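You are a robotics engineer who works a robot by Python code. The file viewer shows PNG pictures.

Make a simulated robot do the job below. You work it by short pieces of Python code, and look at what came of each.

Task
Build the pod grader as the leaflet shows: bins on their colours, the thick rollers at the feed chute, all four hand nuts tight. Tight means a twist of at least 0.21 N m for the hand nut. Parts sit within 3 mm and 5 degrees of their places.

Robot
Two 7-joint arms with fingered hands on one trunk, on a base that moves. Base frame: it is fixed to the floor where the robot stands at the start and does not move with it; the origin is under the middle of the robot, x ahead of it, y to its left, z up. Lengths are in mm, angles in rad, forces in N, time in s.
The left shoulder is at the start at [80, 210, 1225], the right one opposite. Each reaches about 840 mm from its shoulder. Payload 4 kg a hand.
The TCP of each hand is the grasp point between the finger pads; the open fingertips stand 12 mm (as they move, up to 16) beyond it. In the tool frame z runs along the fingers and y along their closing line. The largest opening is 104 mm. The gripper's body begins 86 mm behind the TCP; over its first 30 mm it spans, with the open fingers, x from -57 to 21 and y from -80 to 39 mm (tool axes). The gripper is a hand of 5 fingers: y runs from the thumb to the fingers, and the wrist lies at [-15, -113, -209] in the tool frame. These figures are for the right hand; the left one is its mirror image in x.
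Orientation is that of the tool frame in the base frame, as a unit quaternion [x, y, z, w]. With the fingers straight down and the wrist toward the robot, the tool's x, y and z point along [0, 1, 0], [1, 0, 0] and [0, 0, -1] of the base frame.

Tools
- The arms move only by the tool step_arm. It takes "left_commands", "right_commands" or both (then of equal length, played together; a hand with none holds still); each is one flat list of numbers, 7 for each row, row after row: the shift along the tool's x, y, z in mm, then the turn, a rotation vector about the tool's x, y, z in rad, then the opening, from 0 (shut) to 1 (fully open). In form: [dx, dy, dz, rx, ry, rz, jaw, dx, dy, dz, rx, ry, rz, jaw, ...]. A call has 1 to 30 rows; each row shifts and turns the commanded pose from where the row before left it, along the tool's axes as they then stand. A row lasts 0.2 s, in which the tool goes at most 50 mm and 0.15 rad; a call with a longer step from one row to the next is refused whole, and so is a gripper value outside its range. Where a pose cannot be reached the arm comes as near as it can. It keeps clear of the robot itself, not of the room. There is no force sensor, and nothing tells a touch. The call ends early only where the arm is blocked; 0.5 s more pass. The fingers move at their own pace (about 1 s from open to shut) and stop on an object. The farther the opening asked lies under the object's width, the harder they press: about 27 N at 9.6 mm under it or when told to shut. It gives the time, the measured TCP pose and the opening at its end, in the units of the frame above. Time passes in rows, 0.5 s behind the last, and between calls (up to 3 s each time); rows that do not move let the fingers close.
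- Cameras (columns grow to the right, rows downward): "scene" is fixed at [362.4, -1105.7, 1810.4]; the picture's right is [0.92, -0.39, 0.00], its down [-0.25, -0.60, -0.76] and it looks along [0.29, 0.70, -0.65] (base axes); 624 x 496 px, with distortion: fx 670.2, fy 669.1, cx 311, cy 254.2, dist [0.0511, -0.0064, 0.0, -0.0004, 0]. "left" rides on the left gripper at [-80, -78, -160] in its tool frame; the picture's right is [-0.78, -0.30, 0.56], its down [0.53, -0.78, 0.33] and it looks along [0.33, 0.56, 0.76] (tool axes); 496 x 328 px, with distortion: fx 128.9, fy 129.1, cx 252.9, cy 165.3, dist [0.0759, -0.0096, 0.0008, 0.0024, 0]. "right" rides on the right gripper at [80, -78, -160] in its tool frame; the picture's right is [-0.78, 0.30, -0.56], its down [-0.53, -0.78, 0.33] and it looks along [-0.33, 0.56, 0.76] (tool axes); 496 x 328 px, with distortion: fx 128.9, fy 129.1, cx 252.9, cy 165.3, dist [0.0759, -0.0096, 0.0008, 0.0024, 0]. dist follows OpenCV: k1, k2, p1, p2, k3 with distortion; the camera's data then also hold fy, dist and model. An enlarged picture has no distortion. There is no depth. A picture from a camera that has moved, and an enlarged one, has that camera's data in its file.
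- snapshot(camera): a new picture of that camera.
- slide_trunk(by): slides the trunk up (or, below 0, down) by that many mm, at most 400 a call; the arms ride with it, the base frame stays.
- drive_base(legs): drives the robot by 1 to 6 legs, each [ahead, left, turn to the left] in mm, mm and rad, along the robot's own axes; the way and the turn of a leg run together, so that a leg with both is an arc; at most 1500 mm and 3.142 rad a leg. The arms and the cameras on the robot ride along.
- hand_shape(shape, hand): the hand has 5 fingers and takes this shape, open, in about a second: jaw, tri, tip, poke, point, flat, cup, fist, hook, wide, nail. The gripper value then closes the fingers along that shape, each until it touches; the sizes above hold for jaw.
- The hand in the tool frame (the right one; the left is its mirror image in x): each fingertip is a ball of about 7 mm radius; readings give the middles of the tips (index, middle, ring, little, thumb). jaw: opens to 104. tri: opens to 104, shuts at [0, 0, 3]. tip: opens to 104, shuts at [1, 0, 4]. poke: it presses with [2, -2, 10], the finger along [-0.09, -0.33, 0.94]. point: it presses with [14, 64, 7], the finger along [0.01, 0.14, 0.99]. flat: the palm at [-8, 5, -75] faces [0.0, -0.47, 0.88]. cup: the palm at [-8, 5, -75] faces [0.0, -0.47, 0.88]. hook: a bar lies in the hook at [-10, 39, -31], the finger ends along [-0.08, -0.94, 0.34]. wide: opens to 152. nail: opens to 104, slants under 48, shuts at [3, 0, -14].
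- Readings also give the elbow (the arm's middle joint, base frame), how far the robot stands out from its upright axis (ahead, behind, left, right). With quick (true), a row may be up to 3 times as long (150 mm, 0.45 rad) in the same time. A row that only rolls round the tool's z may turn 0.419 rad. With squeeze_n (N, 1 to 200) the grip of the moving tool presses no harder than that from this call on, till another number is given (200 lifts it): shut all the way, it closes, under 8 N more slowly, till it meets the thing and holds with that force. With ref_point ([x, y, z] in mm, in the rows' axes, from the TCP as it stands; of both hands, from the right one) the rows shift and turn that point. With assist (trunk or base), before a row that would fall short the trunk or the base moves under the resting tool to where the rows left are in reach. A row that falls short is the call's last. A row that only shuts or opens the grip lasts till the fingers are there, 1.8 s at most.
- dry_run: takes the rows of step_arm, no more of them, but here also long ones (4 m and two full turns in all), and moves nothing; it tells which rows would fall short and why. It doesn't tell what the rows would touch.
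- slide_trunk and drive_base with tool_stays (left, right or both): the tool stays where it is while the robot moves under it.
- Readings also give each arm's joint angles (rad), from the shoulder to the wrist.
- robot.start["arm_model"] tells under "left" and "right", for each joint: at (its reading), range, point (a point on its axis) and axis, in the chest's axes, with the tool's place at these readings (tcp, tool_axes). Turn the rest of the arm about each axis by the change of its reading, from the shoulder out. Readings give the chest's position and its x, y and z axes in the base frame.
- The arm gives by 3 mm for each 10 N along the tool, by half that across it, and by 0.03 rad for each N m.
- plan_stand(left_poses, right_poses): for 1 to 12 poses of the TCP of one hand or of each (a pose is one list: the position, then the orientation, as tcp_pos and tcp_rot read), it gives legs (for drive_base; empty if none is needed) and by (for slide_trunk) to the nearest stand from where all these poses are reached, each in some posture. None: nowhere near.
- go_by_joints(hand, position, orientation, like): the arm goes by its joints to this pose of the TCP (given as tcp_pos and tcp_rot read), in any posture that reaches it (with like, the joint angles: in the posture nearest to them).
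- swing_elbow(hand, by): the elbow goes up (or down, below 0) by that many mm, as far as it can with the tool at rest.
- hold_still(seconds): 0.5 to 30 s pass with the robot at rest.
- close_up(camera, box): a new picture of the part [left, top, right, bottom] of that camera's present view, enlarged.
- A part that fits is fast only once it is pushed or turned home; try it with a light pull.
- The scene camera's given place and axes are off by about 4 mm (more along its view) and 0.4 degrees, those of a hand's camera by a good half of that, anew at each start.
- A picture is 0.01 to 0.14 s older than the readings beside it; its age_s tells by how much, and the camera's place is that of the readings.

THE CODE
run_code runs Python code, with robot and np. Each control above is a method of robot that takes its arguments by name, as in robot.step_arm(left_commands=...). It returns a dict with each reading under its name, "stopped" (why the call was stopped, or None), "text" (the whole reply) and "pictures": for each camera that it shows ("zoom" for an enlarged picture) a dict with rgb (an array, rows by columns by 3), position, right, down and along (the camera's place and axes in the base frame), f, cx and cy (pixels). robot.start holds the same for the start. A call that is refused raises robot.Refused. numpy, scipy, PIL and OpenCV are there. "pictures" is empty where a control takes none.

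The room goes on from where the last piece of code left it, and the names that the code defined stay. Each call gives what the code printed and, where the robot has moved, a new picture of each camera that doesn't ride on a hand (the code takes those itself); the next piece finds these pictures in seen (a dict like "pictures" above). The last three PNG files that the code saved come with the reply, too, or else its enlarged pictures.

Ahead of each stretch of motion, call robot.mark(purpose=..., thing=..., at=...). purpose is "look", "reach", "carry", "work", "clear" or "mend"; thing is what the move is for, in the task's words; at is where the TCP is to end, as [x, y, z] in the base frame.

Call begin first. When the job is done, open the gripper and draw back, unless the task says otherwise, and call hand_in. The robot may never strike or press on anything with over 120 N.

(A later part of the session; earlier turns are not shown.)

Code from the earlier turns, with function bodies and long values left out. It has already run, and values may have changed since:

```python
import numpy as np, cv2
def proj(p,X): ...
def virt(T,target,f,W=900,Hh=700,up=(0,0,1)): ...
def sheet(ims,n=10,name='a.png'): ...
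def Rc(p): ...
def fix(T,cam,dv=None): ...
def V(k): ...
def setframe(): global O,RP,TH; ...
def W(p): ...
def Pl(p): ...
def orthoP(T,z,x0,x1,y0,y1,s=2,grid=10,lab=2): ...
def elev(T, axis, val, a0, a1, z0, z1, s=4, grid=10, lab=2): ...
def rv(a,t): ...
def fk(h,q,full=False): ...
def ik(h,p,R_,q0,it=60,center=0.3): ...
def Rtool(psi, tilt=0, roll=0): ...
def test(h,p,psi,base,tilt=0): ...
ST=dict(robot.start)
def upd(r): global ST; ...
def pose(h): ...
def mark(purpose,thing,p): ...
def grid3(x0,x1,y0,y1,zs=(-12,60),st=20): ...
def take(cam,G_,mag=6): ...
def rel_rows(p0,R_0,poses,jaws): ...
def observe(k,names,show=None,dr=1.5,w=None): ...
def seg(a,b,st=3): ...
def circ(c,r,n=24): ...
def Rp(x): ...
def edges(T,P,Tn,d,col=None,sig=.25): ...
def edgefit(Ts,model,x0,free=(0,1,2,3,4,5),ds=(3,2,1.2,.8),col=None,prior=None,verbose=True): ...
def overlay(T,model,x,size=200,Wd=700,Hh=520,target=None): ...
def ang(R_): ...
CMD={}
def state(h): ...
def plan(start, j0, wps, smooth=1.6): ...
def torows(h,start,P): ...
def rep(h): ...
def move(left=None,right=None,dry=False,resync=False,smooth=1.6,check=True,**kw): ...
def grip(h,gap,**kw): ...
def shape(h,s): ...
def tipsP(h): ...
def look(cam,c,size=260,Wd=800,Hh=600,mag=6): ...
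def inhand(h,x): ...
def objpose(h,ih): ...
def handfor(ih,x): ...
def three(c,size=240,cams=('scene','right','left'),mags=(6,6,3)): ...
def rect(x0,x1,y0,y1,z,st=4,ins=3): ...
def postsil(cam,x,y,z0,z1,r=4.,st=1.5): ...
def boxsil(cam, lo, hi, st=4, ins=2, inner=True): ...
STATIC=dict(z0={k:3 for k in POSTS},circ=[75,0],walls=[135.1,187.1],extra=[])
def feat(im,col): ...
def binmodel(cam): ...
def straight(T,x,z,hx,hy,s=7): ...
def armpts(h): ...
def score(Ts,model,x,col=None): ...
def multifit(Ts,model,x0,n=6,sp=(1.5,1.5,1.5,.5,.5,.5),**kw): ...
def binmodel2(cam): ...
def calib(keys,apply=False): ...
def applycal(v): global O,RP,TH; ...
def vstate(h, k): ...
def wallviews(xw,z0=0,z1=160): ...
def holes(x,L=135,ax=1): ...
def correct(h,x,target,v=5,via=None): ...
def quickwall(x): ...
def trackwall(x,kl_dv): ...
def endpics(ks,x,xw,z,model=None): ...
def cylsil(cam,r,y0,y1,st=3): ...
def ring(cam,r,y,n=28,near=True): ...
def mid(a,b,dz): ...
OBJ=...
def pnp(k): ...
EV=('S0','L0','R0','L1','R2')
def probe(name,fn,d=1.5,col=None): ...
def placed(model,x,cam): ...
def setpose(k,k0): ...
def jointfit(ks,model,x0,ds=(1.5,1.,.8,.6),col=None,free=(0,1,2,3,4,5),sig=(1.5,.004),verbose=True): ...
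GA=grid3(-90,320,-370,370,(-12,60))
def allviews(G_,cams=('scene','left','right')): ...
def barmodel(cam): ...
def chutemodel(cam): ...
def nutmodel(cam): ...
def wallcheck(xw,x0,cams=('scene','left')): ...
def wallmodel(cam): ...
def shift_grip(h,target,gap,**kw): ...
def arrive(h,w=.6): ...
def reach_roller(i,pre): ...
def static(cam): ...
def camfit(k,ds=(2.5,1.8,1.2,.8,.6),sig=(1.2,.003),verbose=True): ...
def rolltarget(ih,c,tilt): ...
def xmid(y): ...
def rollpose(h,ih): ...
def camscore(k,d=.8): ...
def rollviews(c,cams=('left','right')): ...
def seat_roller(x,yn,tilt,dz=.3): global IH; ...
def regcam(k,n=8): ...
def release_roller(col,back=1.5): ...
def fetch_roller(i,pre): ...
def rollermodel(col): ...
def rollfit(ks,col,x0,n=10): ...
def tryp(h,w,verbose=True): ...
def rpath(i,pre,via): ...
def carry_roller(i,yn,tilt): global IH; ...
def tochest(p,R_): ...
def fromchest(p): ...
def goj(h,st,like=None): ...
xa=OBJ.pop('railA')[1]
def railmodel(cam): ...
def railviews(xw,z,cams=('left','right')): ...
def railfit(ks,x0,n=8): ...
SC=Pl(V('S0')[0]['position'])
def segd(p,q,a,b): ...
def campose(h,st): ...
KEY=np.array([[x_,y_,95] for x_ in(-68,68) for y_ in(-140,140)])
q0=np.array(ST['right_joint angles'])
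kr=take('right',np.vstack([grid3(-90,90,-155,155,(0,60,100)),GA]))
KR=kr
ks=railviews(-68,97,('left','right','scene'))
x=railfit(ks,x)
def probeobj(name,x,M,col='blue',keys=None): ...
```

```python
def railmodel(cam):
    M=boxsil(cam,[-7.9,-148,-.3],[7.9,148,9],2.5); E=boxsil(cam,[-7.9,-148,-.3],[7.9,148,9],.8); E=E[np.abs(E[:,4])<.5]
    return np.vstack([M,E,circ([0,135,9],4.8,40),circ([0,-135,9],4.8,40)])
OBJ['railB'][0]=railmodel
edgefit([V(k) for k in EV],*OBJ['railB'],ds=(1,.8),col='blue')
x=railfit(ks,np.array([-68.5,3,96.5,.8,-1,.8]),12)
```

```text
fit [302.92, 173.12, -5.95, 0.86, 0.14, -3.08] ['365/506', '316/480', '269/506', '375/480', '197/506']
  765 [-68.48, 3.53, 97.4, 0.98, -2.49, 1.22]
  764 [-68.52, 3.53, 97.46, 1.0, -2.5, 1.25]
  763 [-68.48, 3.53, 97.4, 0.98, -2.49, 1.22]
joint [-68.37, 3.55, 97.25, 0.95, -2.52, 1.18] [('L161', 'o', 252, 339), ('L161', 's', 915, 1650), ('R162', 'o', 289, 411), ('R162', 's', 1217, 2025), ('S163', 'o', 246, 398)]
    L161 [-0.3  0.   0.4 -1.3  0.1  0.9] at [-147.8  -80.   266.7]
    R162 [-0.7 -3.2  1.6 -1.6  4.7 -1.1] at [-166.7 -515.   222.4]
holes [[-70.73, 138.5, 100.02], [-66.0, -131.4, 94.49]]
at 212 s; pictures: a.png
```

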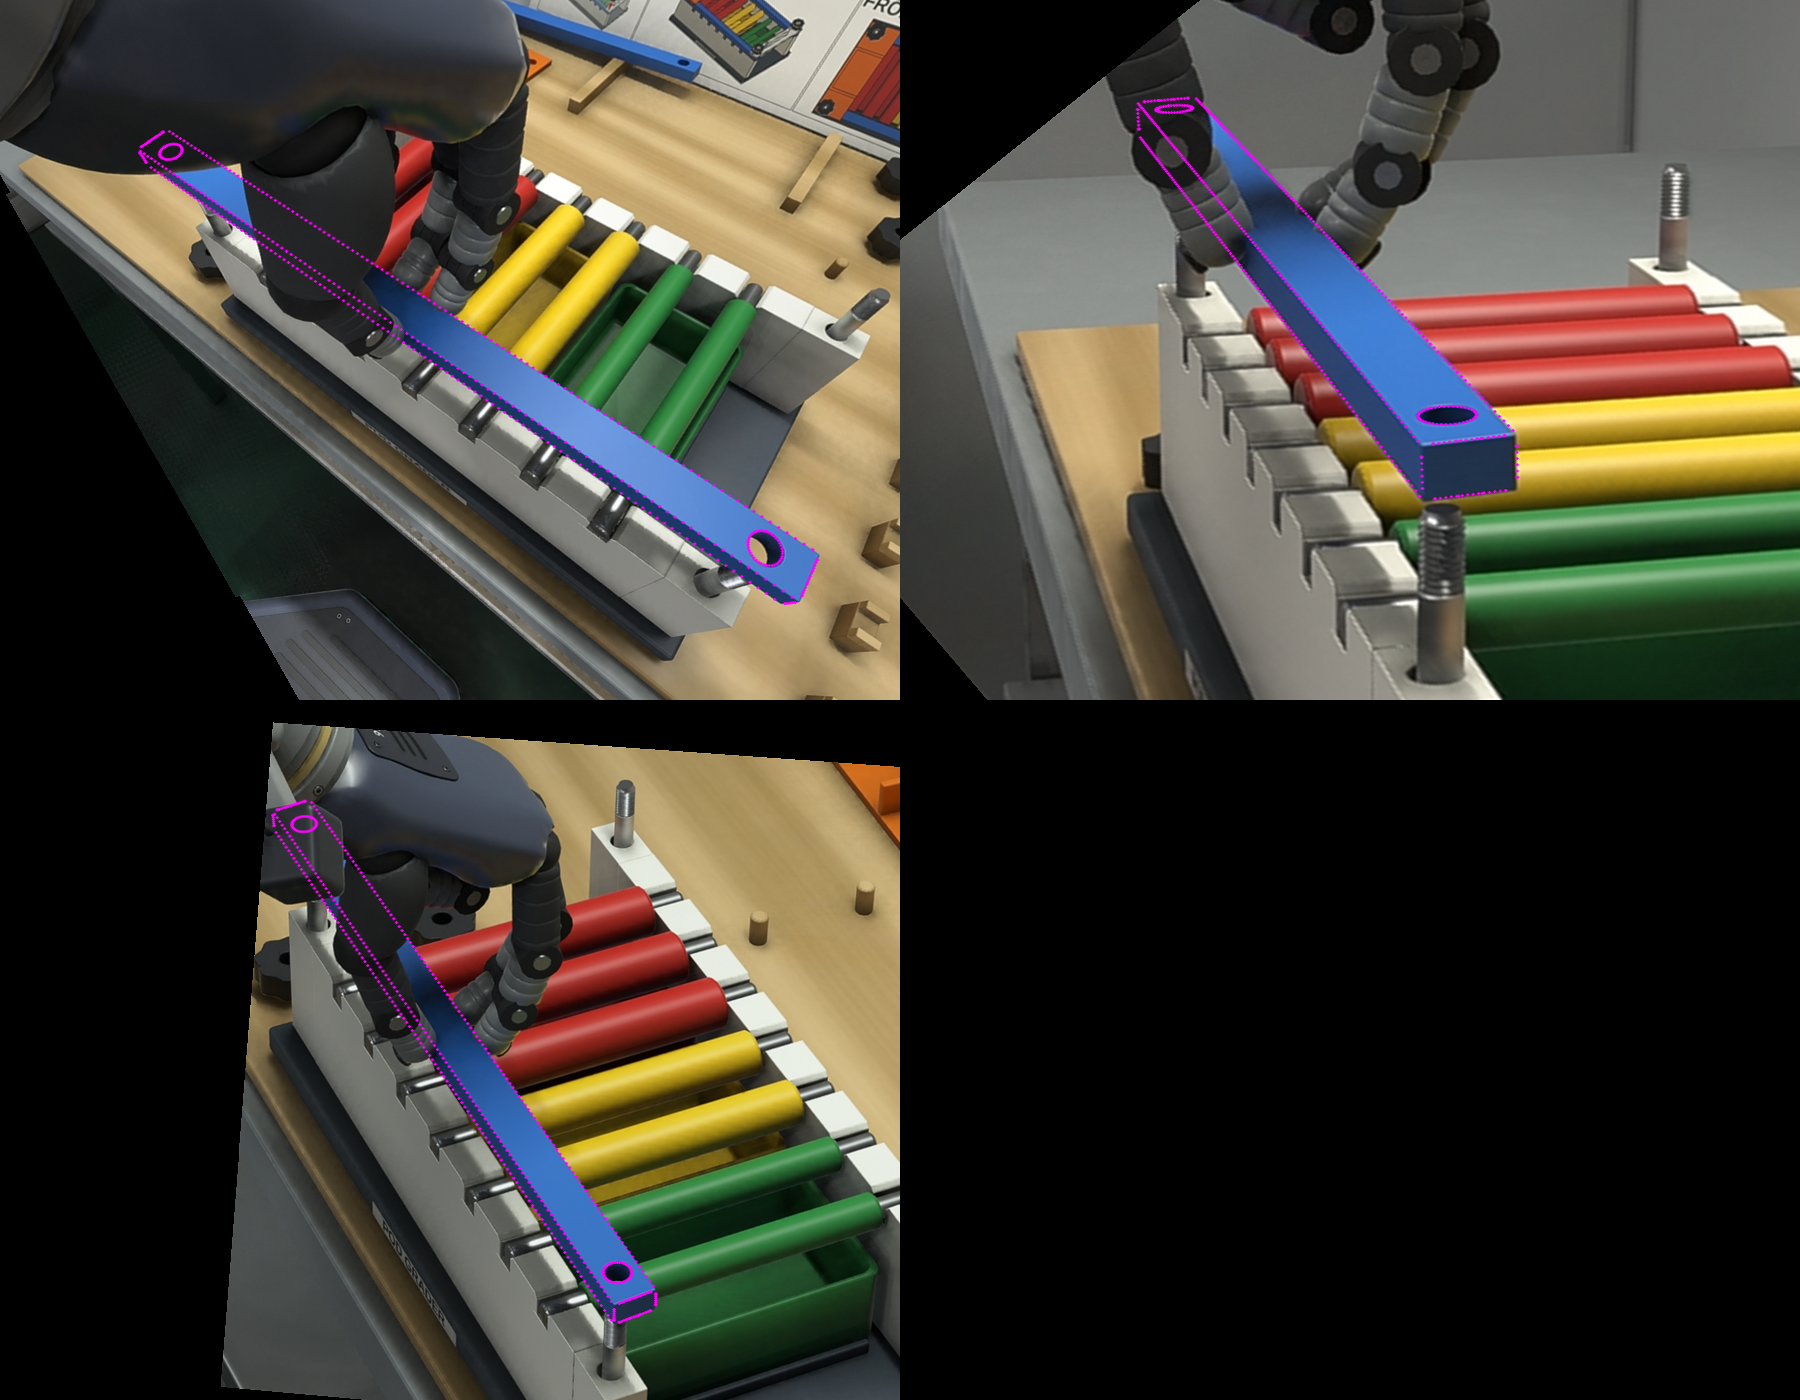

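```python
mark('carry','blue rail',[-66,-1,103])
IH=correct('left',x,[-68,0,91.5,0,0,0],v=3,via=3)
ks=railviews(-68,91,('left','right','scene')); x=railfit(ks,np.array([-68,0,91.5,0,0,0.]))
```

```text
t 213.2 4 rows
left at [-66.44, -2.2, 103.84, -1.08, -0.88, 0.14] gap 9.2 elbow [-390.8  169.7  163.2] q [0.845, -0.279, -1.625, 2.047, -0.663, -1.508, 0.541]
   err [0.02, -0.95, 0.28, 0.34, -0.18, 0.12]
L164 scores [946, 942, 932, 656] tcp shift [0.33, -1.11, 0.39, 0.14, -0.11, 0.17]
  721 [-68.92, -1.02, 91.5, 1.46, 0.42, 0.85]
  706 [-68.95, -0.64, 91.54, 1.38, 0.37, 0.68]
  706 [-68.95, -0.64, 91.55, 1.38, 0.34, 0.68]
joint [-68.96, -1.11, 91.63, 1.45, 0.54, 0.87] [('L164', 'o', 261, 345), ('L164', 's', 986, 1780), ('R165', 'o', 260, 411), ('R165', 's', 1248, 2027), ('S166', 'o', 231, 361)]
    L164 [ 0.6 -1.8 -0.7 -4.3 -1.4  1.2] at [-141.5  -80.9  267.1]
    R165 [-0.5 -2.6  1.4 -1.   3.3 -0.4] at [-166.3 -515.5  222.9]
holes [[-72.36, 133.83, 93.68], [-65.55, -136.05, 89.58]]
at 213 s; pictures: scene, a.png
```

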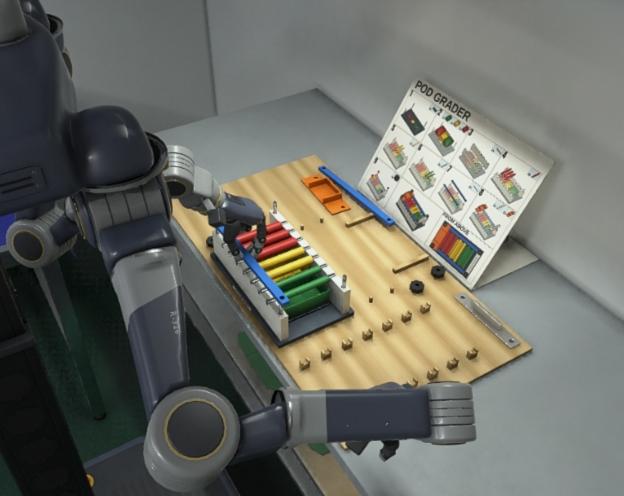

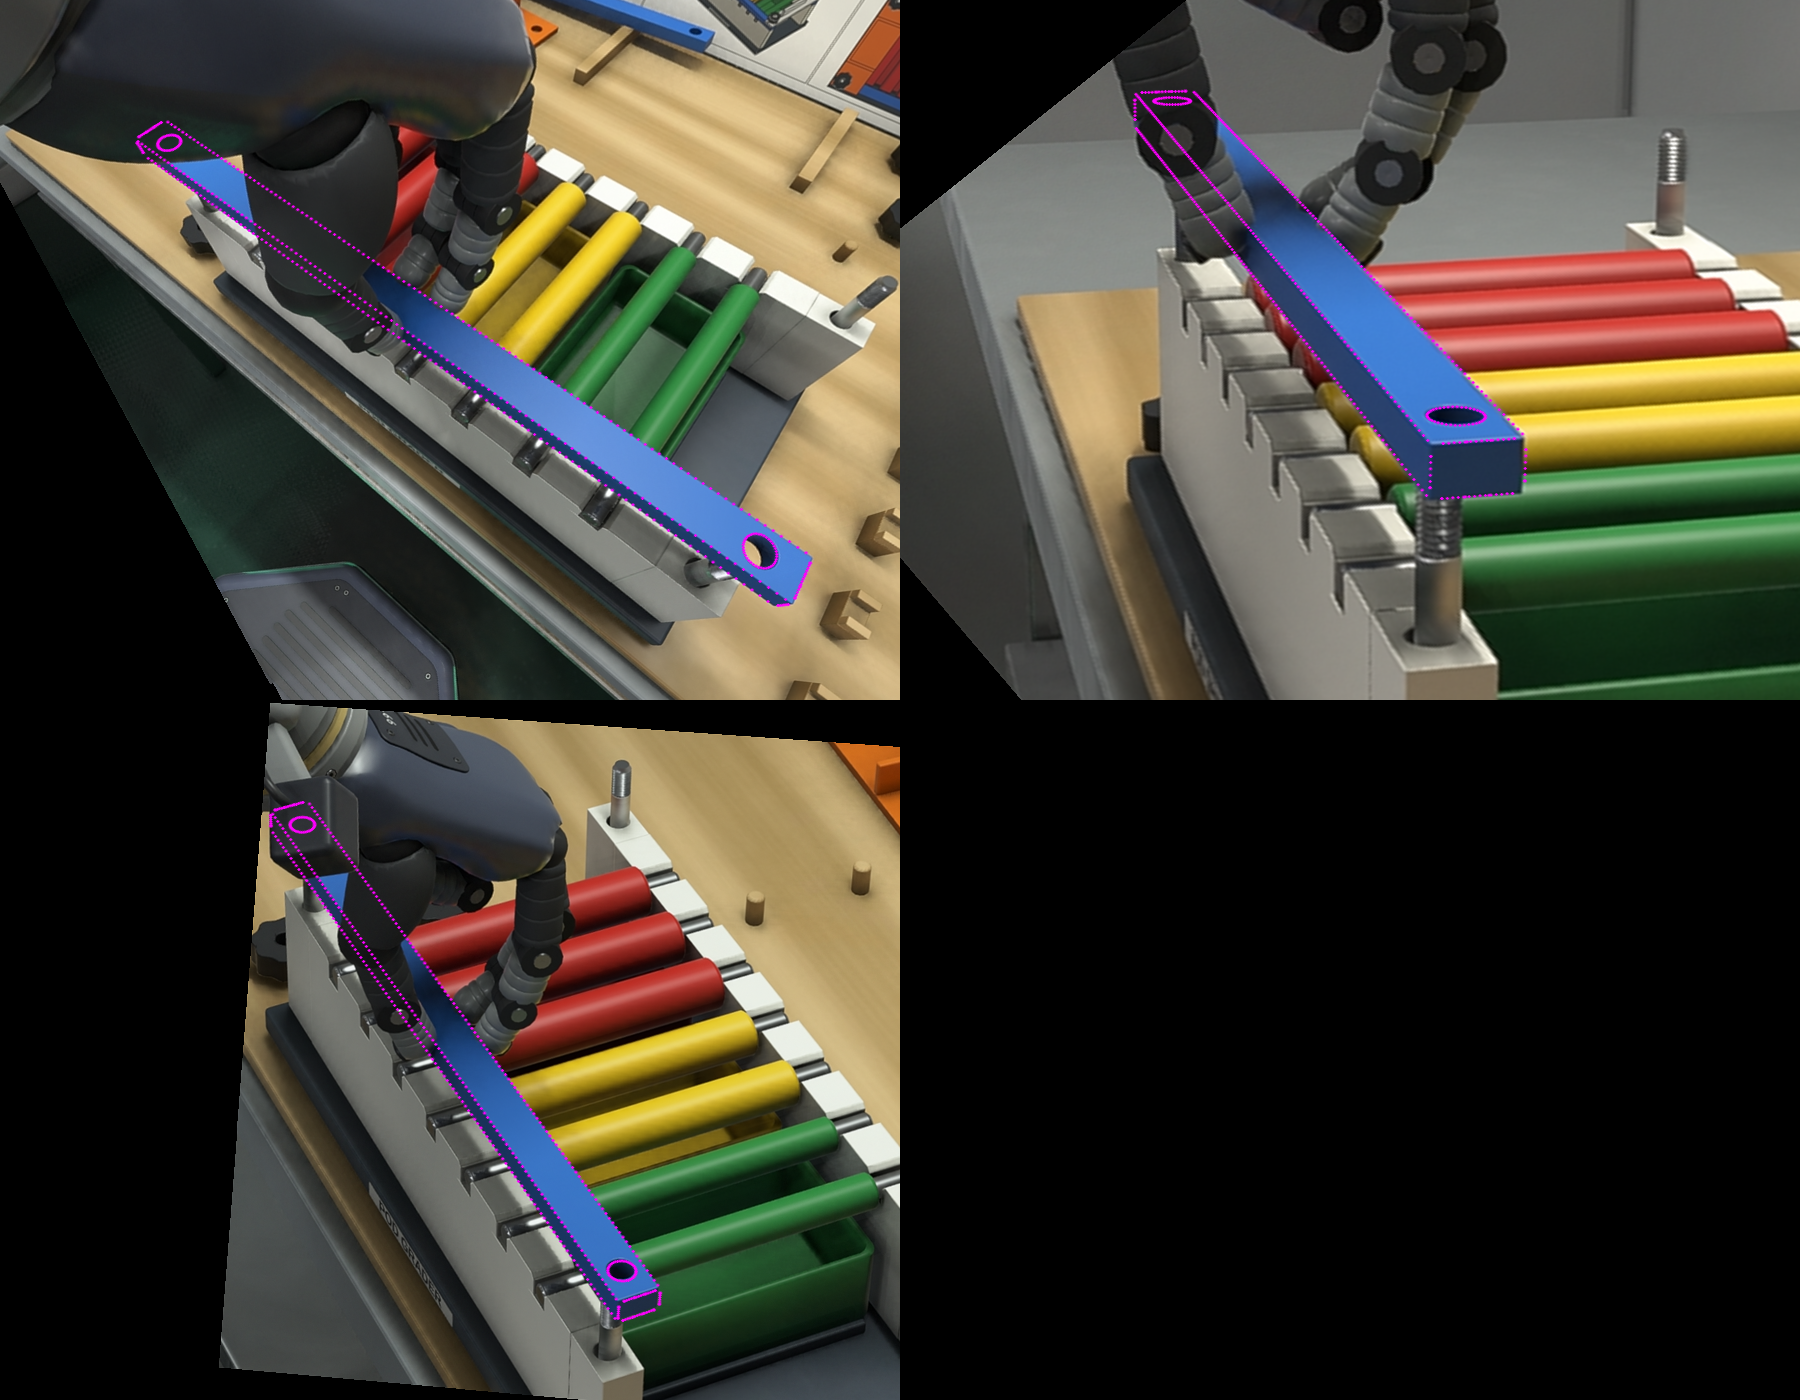

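```python
xo=x.copy()
ks=railviews(-68,91,('left','right','scene')); x=railfit(ks,x)
print(ST['left_fingertips'],state('left'))
print(tipsP('left'))
im=sheet([virt(V(ks[0]),W([-68,0,96]),3000,900,700)['rgb'],virt(V(ks[2]),W([-68,0,96]),12000,900,700)['rgb']],2)
```

```text
L167 scores [940, 938, 927, 651] tcp shift [0.34, -1.11, 0.32, 0.14, -0.1, 0.16]
  722 [-69.11, -0.96, 91.86, 1.54, 0.41, 1.0]
  721 [-68.95, -1.01, 91.54, 1.47, 0.44, 0.86]
  720 [-68.96, -1.01, 91.54, 1.47, 0.46, 0.86]
joint [-69.07, -1.07, 91.83, 1.51, 0.5, 0.96] [('L167', 'o', 268, 342), ('L167', 's', 1019, 1779), ('R168', 'o', 263, 410), ('R168', 's', 1250, 2036), ('S169', 'o', 229, 363)]
    L167 [ 0.7 -1.7 -0.6 -4.  -1.6  0.9] at [-141.5  -81.   267. ]
    R168 [-0.5 -2.6  1.3 -1.   3.2 -0.4] at [-166.3 -515.5  222.9]
holes [[-72.61, 133.87, 94.08], [-65.54, -136.0, 89.58]]
[[-9.2, 12.3, 4.7], [7.8, 11.2, 2.9], [24.2, -3.6, -66.9], [37.1, -4.5, -70.7], [-0.8, -15.1, 2.8]] [-66.4  -2.2 103.8  -1.1  -0.9   0.1]
[[-54.4 -11.6  98.9]
 [-55.1   5.4 100.8]
 [-68.5  21.9 170.8]
 [-69.1  34.8 174.7]
 [-81.6  -2.7 101.3]]
at 213 s; pictures: a.png
```

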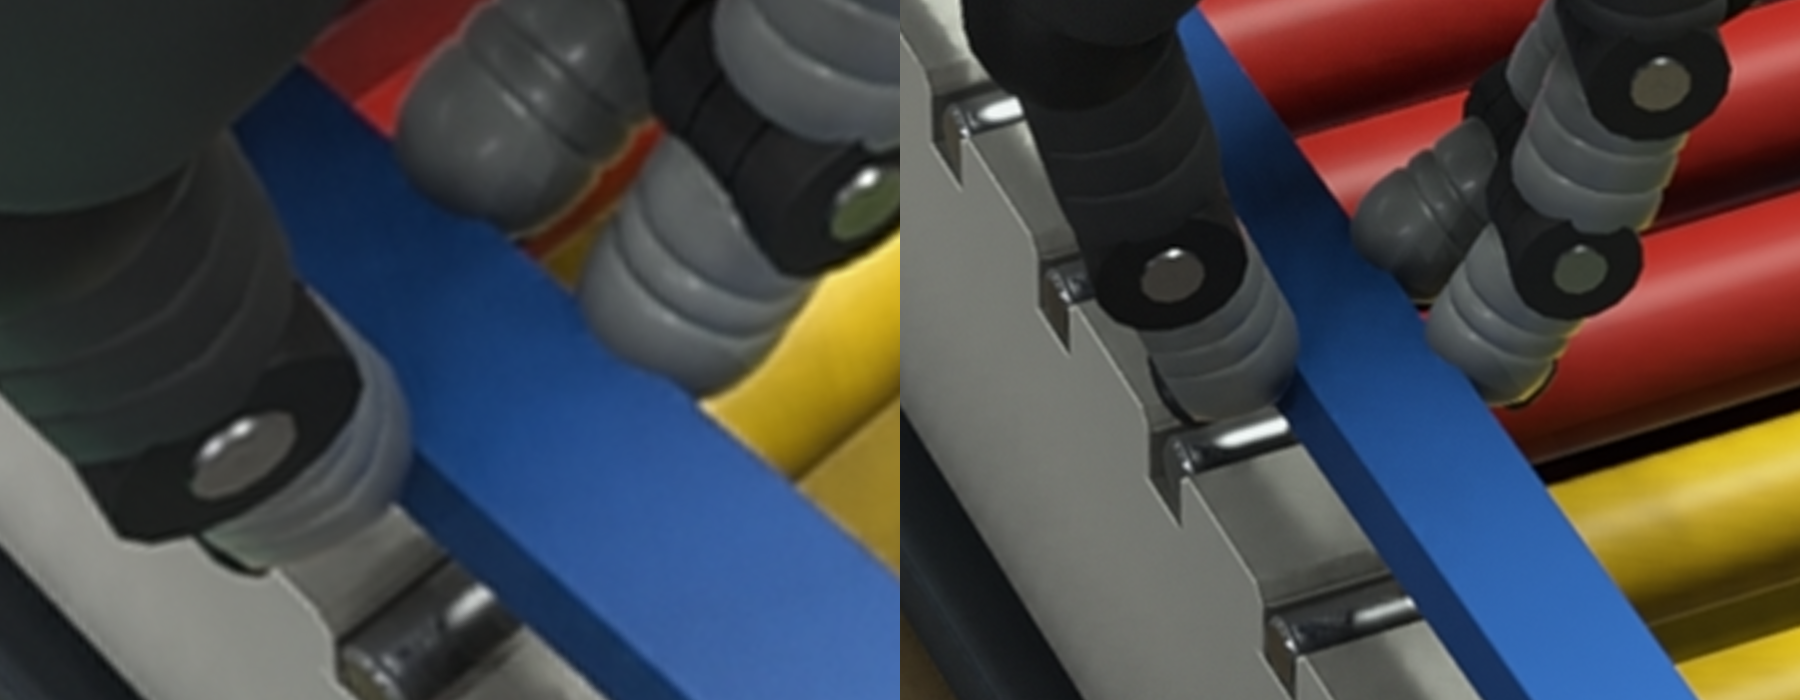

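```python
IH=correct('left',x,[-68.1,-.2,92.5,0.1,0.3,0.6],v=2)
ks=railviews(-68,91,('left','right','scene')); x=railfit(ks,np.array([-68,0,92.5,0,0.3,0.6])); print(tipsP('left')[[0,1,4]])
```

```text
t 213.9 2 rows
left at [-65.95, 0.46, 105.64, -2.39, -0.75, -0.37] gap 9.2 elbow [-389.   174.   160.7] q [0.824, -0.262, -1.6, 2.061, -0.628, -1.503, 0.525]
   err [-0.41, 1.78, 1.11, 0.1, -0.08, -0.16]
L170 scores [910, 902, 879, 869, 860, 673, 667, 451] tcp shift [-1.67, -0.88, -0.13, 0.14, -0.08, -0.03]
  761 [-68.27, 0.87, 92.74, 0.23, 0.35, 1.67]
  761 [-68.27, 0.87, 92.74, 0.23, 0.35, 1.66]
  761 [-68.27, 0.87, 92.75, 0.23, 0.36, 1.67]
joint [-68.12, 0.92, 92.6, 0.2, 0.34, 1.6] [('L170', 'o', 267, 335), ('L170', 's', 987, 1727), ('R171', 'o', 274, 393), ('R171', 's', 1205, 2016), ('S172', 'o', 277, 402)]
    L170 [ 1.1  0.2 -0.9 -2.5  0.4 -1.7] at [-142.9  -75.7  267.3]
    R171 [-0.4 -3.   1.4 -1.3  3.2 -0.7] at [-166.3 -515.1  223. ]
holes [[-68.56, 135.87, 96.37], [-67.67, -134.03, 88.82]]
[[-54.1  -9.3 100.8]
 [-54.5   7.8 102.5]
 [-81.1   0.3 103. ]]
at 214 s; pictures: scene, a.png
```

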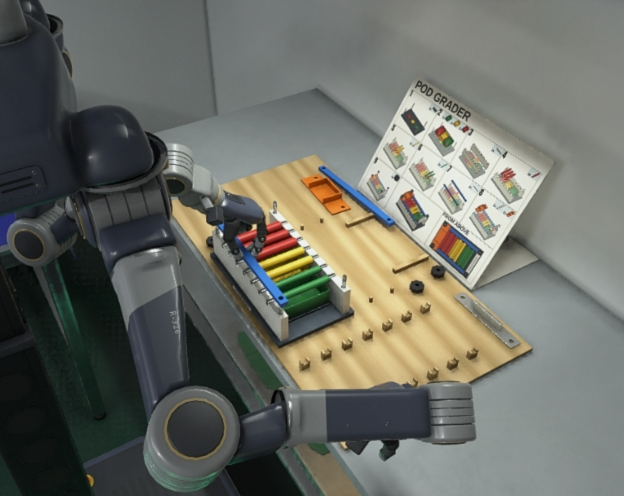

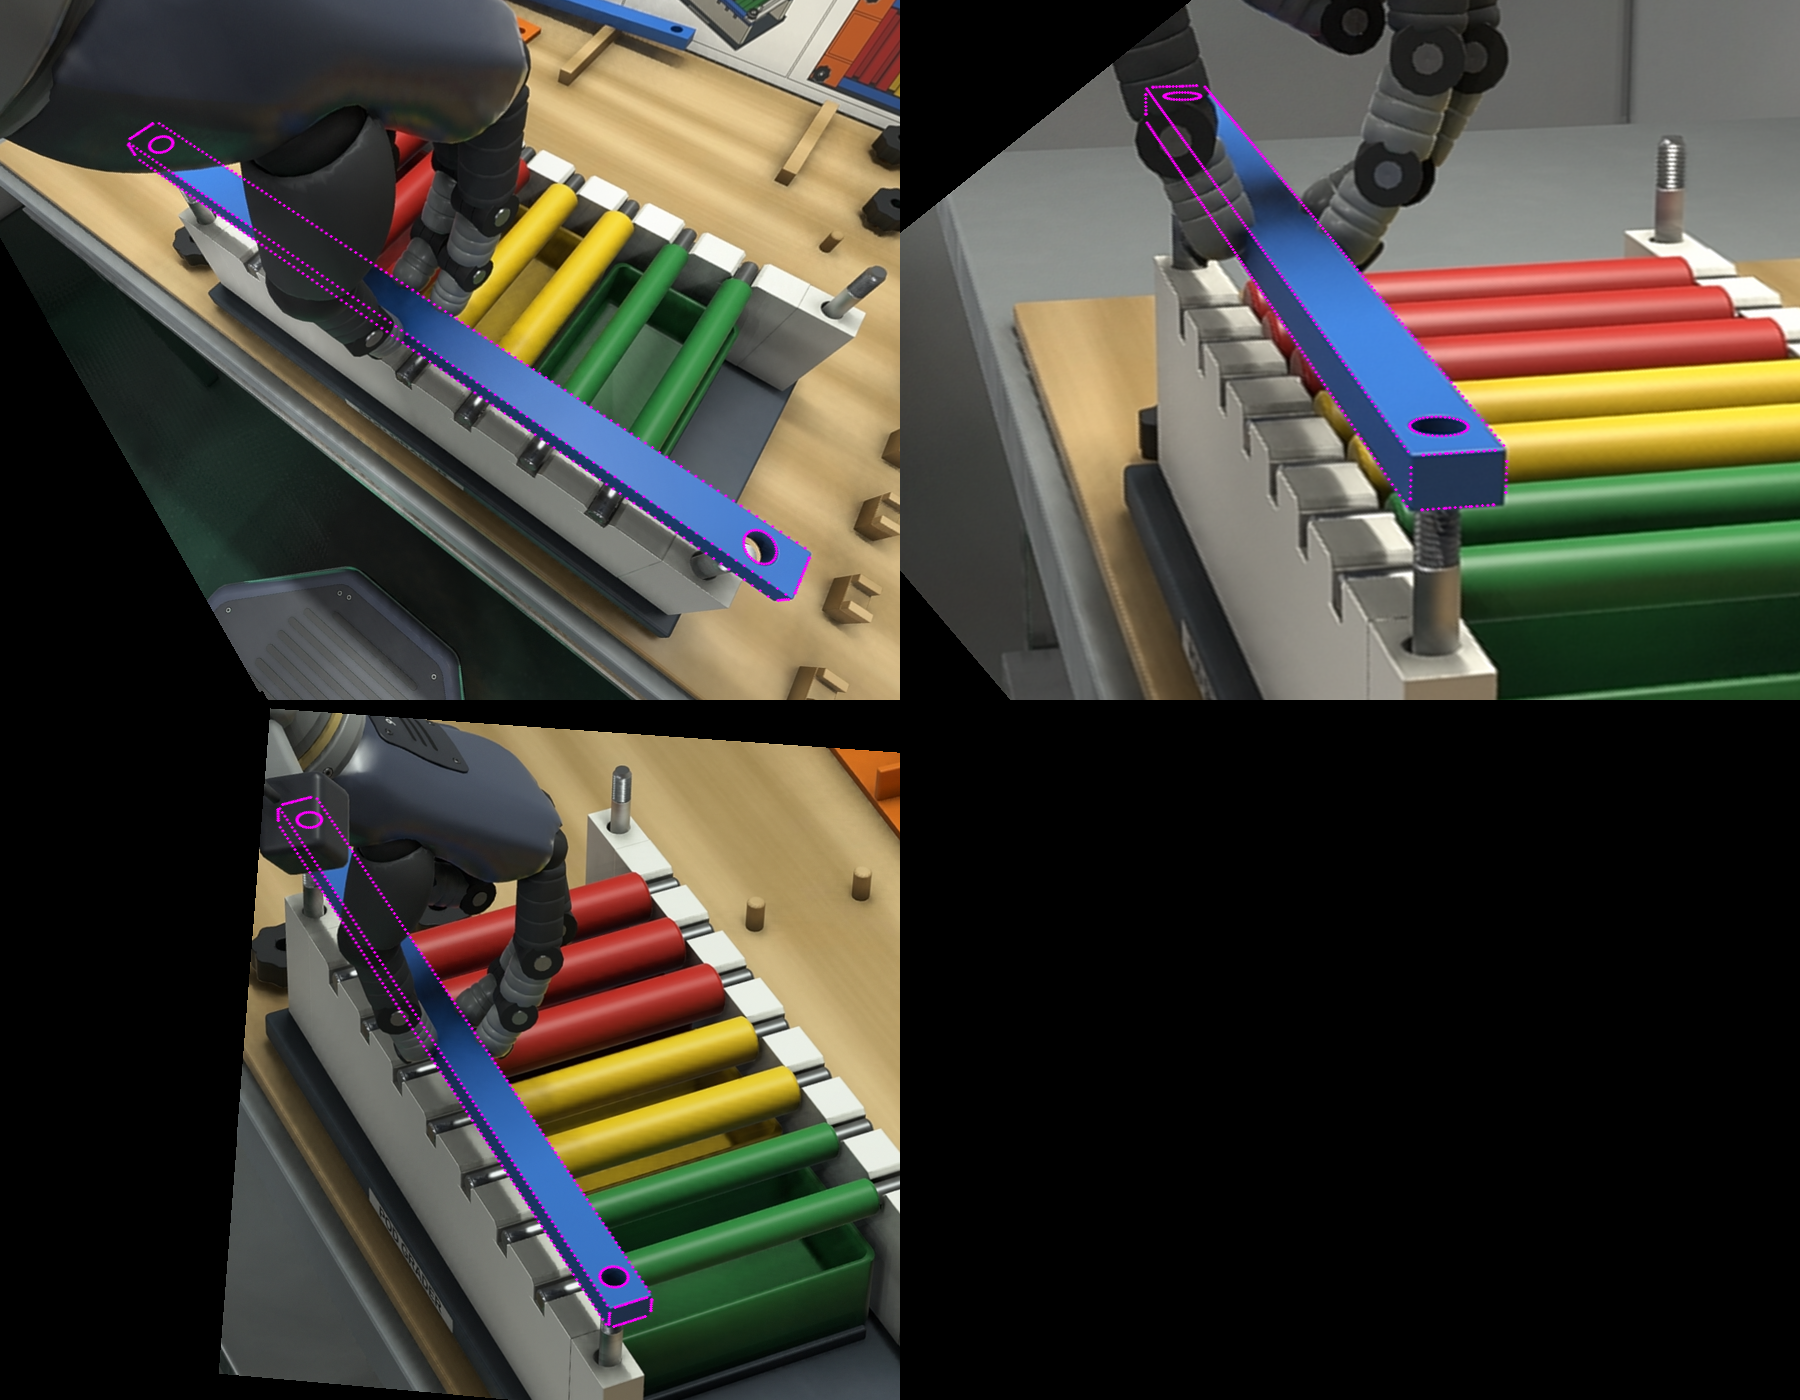

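```python
c=CMD['left'].copy()
move(left=[(c[0]+.1,c[1]-.5,c[2]-1,*c[3:],None,2,.03),(c[0]+.1,c[1]-.5,c[2]-15,*c[3:],None,3,.03)],smooth=.8)
ks=railviews(-68,78,('left','right','scene')); x=railfit(ks,np.array([-68,0,77.5,0,0.3,1.])); print(tipsP('left')[[0,1,4]])
```

```text
t 215.7 7 rows
left at [-65.16, -1.07, 90.04, -2.3, -0.75, -0.37] gap 9.2 elbow [-389.5  179.2  159.4] q [0.702, -0.236, -1.482, 2.028, -0.609, -1.459, 0.571]
   err [0.27, 0.75, 0.51, 0.19, -0.08, -0.16]
L173 scores [912, 910, 885, 883, 790, 724, 657, 428] tcp shift [-0.74, -0.07, -0.07, 0.06, -0.06, 0.02]
  706 [-68.16, 0.53, 77.3, 0.3, 0.82, 1.77]
  706 [-68.17, 0.53, 77.3, 0.3, 0.83, 1.77]
  706 [-68.17, 0.54, 77.31, 0.31, 0.82, 1.78]
joint [-68.11, 0.56, 77.31, 0.31, 0.87, 1.78] [('L173', 'o', 229, 334), ('L173', 's', 1003, 1687), ('R174', 'o', 258, 393), ('R174', 's', 1071, 1955), ('S175', 'o', 238, 380)]
    L173 [ 0.3  0.2 -0.2 -1.5 -0.  -0.3] at [-142.6  -76.   252. ]
    R174 [-0.5 -2.6  1.8 -0.3  3.3 -0.5] at [-166.  -515.3  222.4]
holes [[-68.77, 135.49, 81.5], [-67.45, -134.37, 73.12]]
[[-53.3 -10.8  85.2]
 [-53.7   6.3  86.9]
 [-80.3  -1.3  87.4]]
at 216 s; pictures: scene, a.png
```

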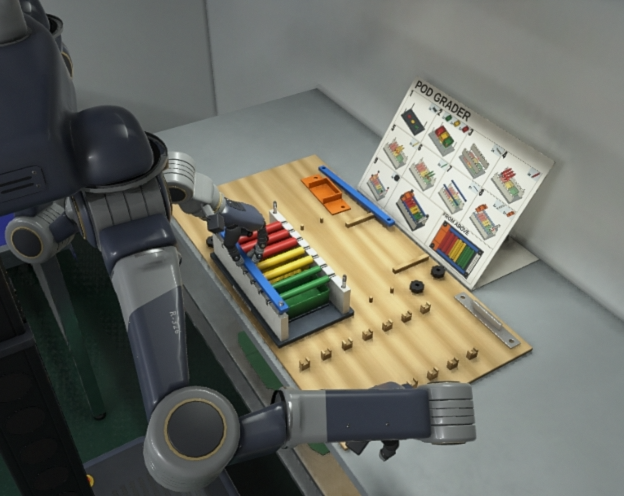

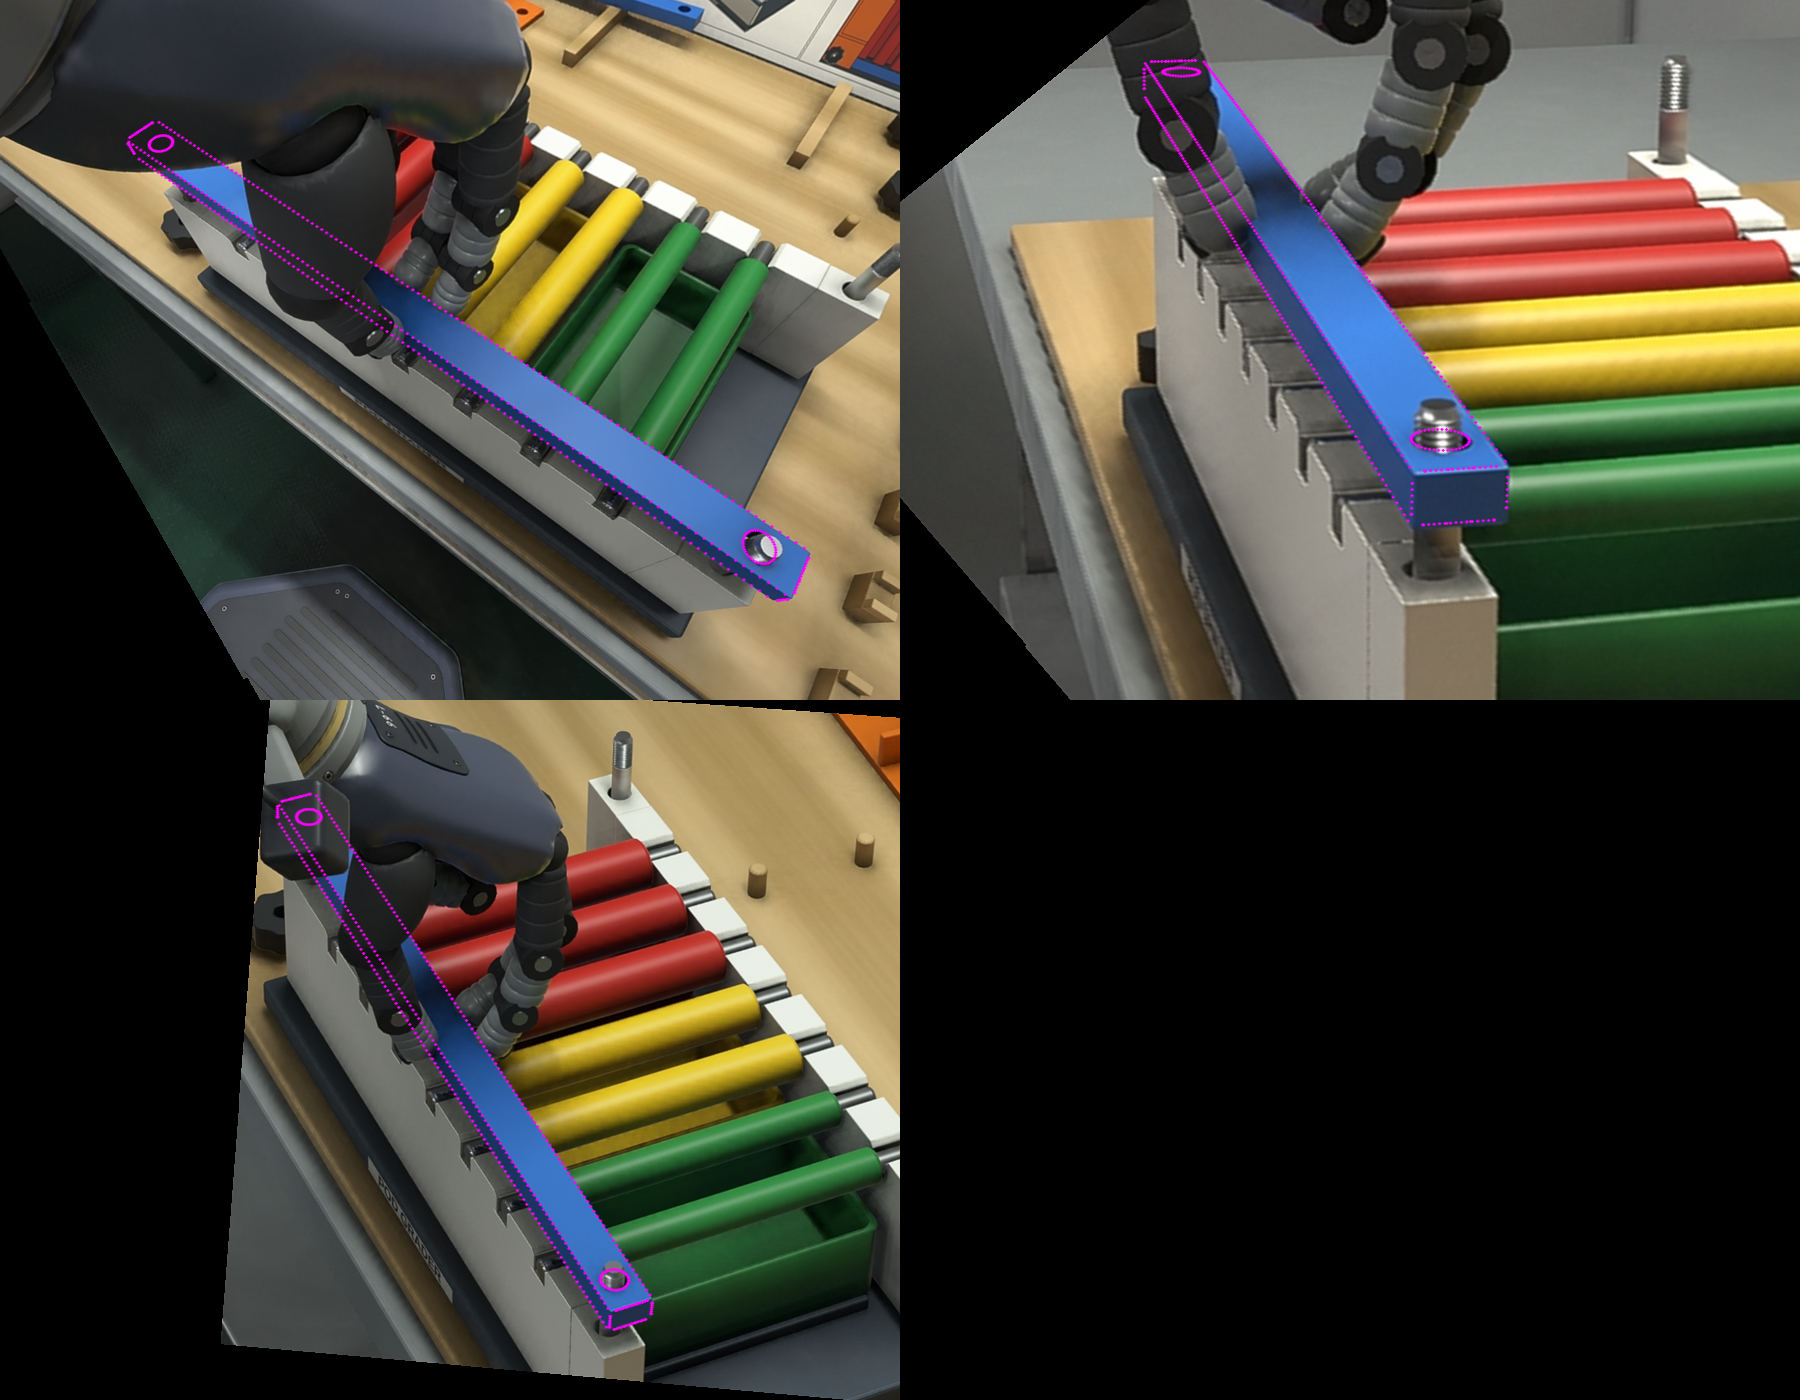

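```python
c=CMD['left'].copy()
mark('carry','blue rail',[c[0],c[1],c[2]-17.5])
move(left=[(c[0],c[1]-.3,c[2]-17.5,c[3]-.1,c[4]-.3,c[5]-1.4,None,6,.03)],smooth=.8)
mark('clear','blue rail',[c[0],c[1],130])
grip('left',25)
c=CMD['left'].copy()
mark('reach','second blue rail',[302.9,173.2,45])
move(left=[(c[0],c[1],125,0,0,0,25,30),(230,150,125,0.9,0,0,25),(300,173.2,50,0.9,0,0,25,30)])
ks=[take('scene',grid3(-85,-50,-155,155,(55,90),15))]; k=take('right',grid3(-85,80,-155,155,(55,90),15)); setpose(k,KR); camfit(k,ds=(1.2,.8,.6),verbose=False); ks.append(k)
xa=jointfit(ks,railmodel,[-68,0,59.5,0,0,0],col='blue'); print(holes(xa))
sheet([overlay(V(k),railmodel,xa,sz,900,700) for k,sz in zip(ks,(330,200))],2)
```

```text
t 217.0 4 rows
left at [-65.68, 0.22, 73.04, -2.8, -0.74, -1.91] gap 9.5 elbow [-401.2  184.4  165.2] q [0.565, -0.272, -1.295, 2.005, -0.588, -1.36, 0.562]
   err [-0.25, 2.34, 1.01, -0.21, 0.23, -0.3]
left at [-63.95, 0.27, 74.24, -2.72, -0.66, -1.83] gap 25.1 elbow [-401.2  184.4  165.2] q [0.562, -0.274, -1.288, 2.009, -0.59, -1.358, 0.559]
   err [1.48, 2.39, 2.21, -0.13, 0.32, -0.22]
   tips [[-8.0, 19.6, 3.6], [9.2, 20.9, 4.1], [25.6, -7.2, -56.8], [36.4, -8.2, -62.5], [0.5, -20.9, 4.3]]
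t 223.1 15 rows
left at [301.42, 173.86, 49.94, 0.62, 0.05, -0.41] gap 22.8 elbow [-110.3  244.4  239. ] q [0.112, 0.852, -0.408, 0.771, 0.178, -0.942, 0.22]
   err [1.42, 0.66, -0.06, -0.28, 0.05, -0.41]
joint [-67.8, 0.22, 59.77, 0.18, 0.02, 0.04] [('S176', 'o', 405, 486), ('R177', 'o', 394, 474), ('R177', 's', 1079, 1896)]
    R177 [-0.4 -2.7  2.  -0.6  3.1  0.2] at [-166.  -515.2  222.4]
[[-68.23, 135.22, 59.87], [-67.37, -134.78, 59.67]]
at 223 s; pictures: scene, a.png
```

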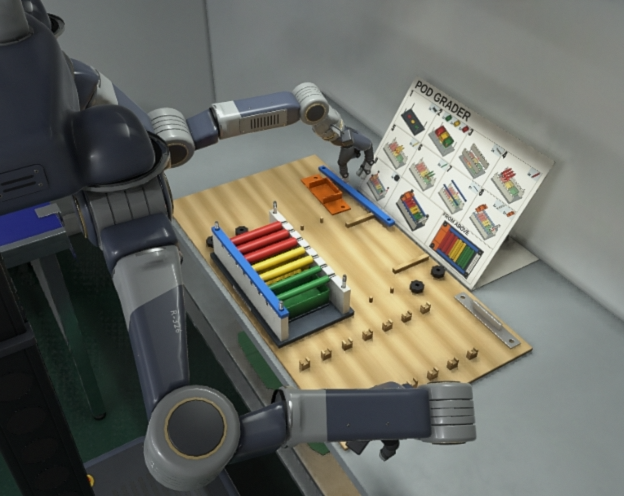

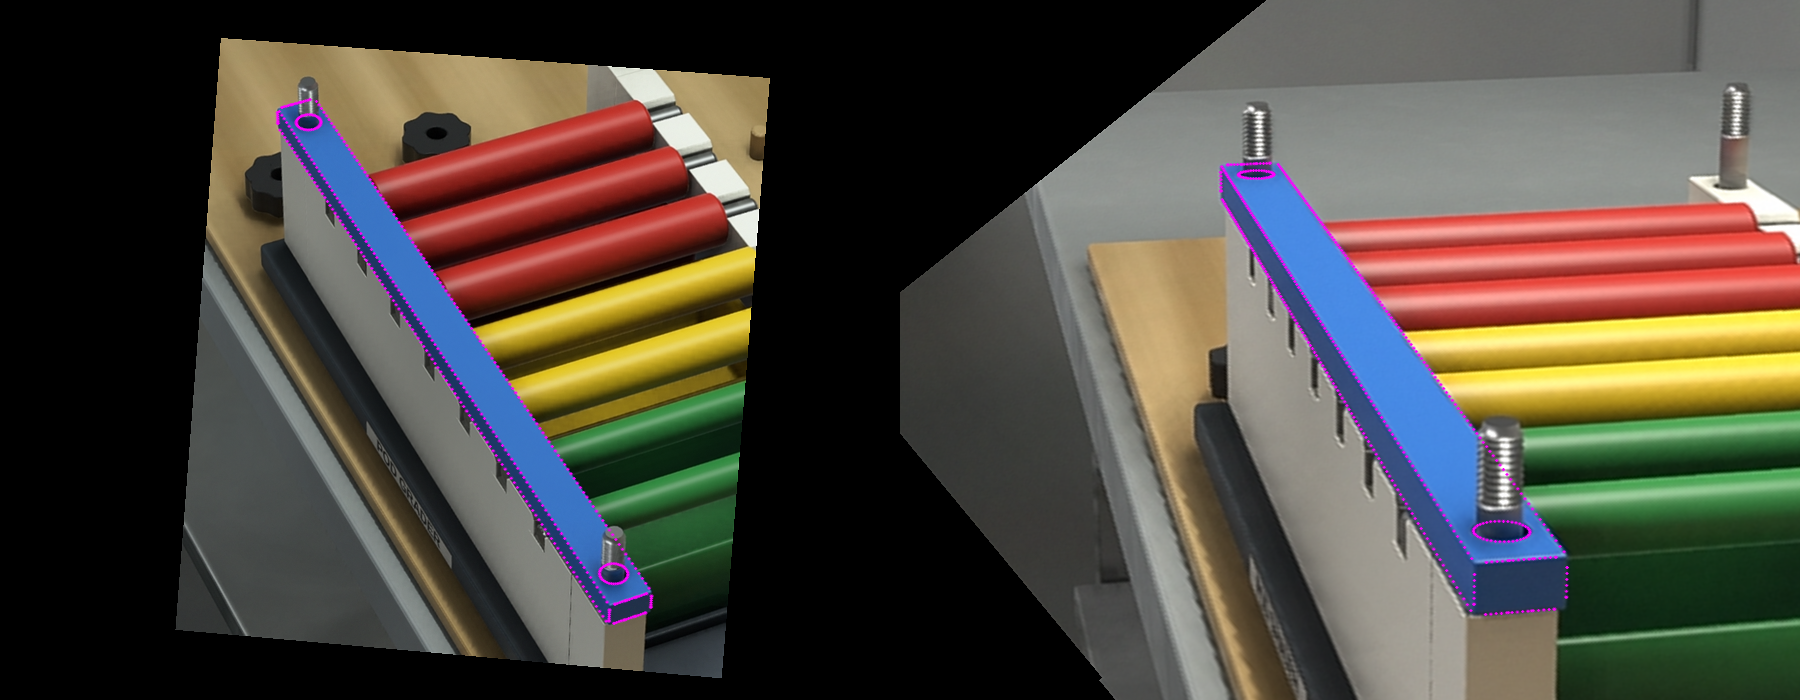

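```python
OBJ['railA']=[railmodel,xa.copy()]
print(STATIC, OBJ['railB'][1])
k=take('left',np.vstack([GA,grid3(220,330,20,330,(-13,10),20)]),4); regcam(k)
xb=OBJ['railB'][1]
print(vstate('left',k),state('left'))
sheet([overlay(V(k),railmodel,xb,330,900,700),overlay(V(k),chutemodel,OBJ['chute'][1],230,900,700)],2)
```

```text
{'z0': {'pNL': 62, 'pNR': 62, 'pFL': 62, 'pFR': 62}, 'circ': [], 'walls': [187.1], 'extra': []} [302.8 173.5  -5.6   0.9   0.   -3. ]
L178 scores [438, 438, 438, 218] tcp shift [-0.23, -1.44, -0.02, 0.13, 0.21, 0.17]
[301.2 172.4  49.9   0.8   0.3  -0.2] [301.4 173.9  49.9   0.6   0.   -0.4]
at 223 s; pictures: a.png
```

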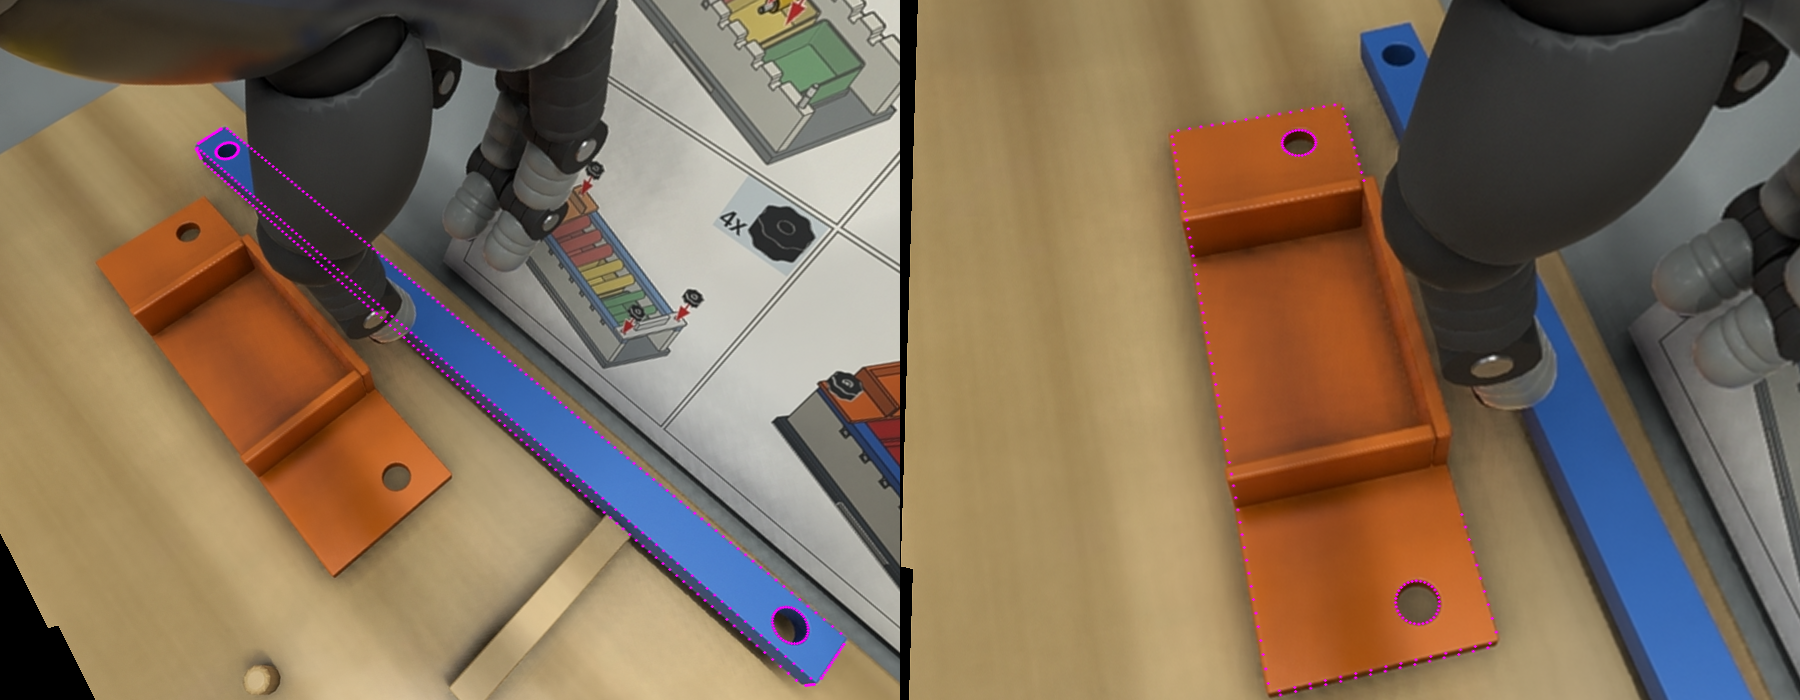

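```python
mark('reach','second blue rail',[302.8,173.5,3.5])
move(left=[(302.2,173.5,22,0.9,0,-3,25,20),(302.4,173.5,3.2,0.9,0,-3,25,10)],smooth=1.)
k=take('left',np.vstack([GA,grid3(220,330,20,330,(-13,10),20)]),4); regcam(k)
print(vstate('left',k),tipsP('left')[[0,1,4]])
k2,im2=look('scene',[302,173,5],200,900,700)
sheet([overlay(V(k),railmodel,xb,200,900,700),im2],2)
```

```text
t 224.4 5 rows
left at [302.94, 174.54, 2.54, 0.71, -0.03, -3.49] gap 22.8 elbow [-109.7  240.1  238.3] q [0.094, 0.848, -0.379, 0.602, 0.244, -0.77, 0.168]
   err [0.54, 1.04, -0.66, -0.19, -0.03, -0.49]
L179 scores [368, 367, 362, 178, 178, 152] tcp shift [-0.48, -0.47, -1.44, 0.11, 0.22, 0.38]
[302.5 174.1   1.1   0.8   0.2  -3.1] [[322.9 165.5  -0.4]
 [322.  182.6  -2.5]
 [281.8 174.4  -0.4]]
at 224 s; pictures: scene, a.png
```

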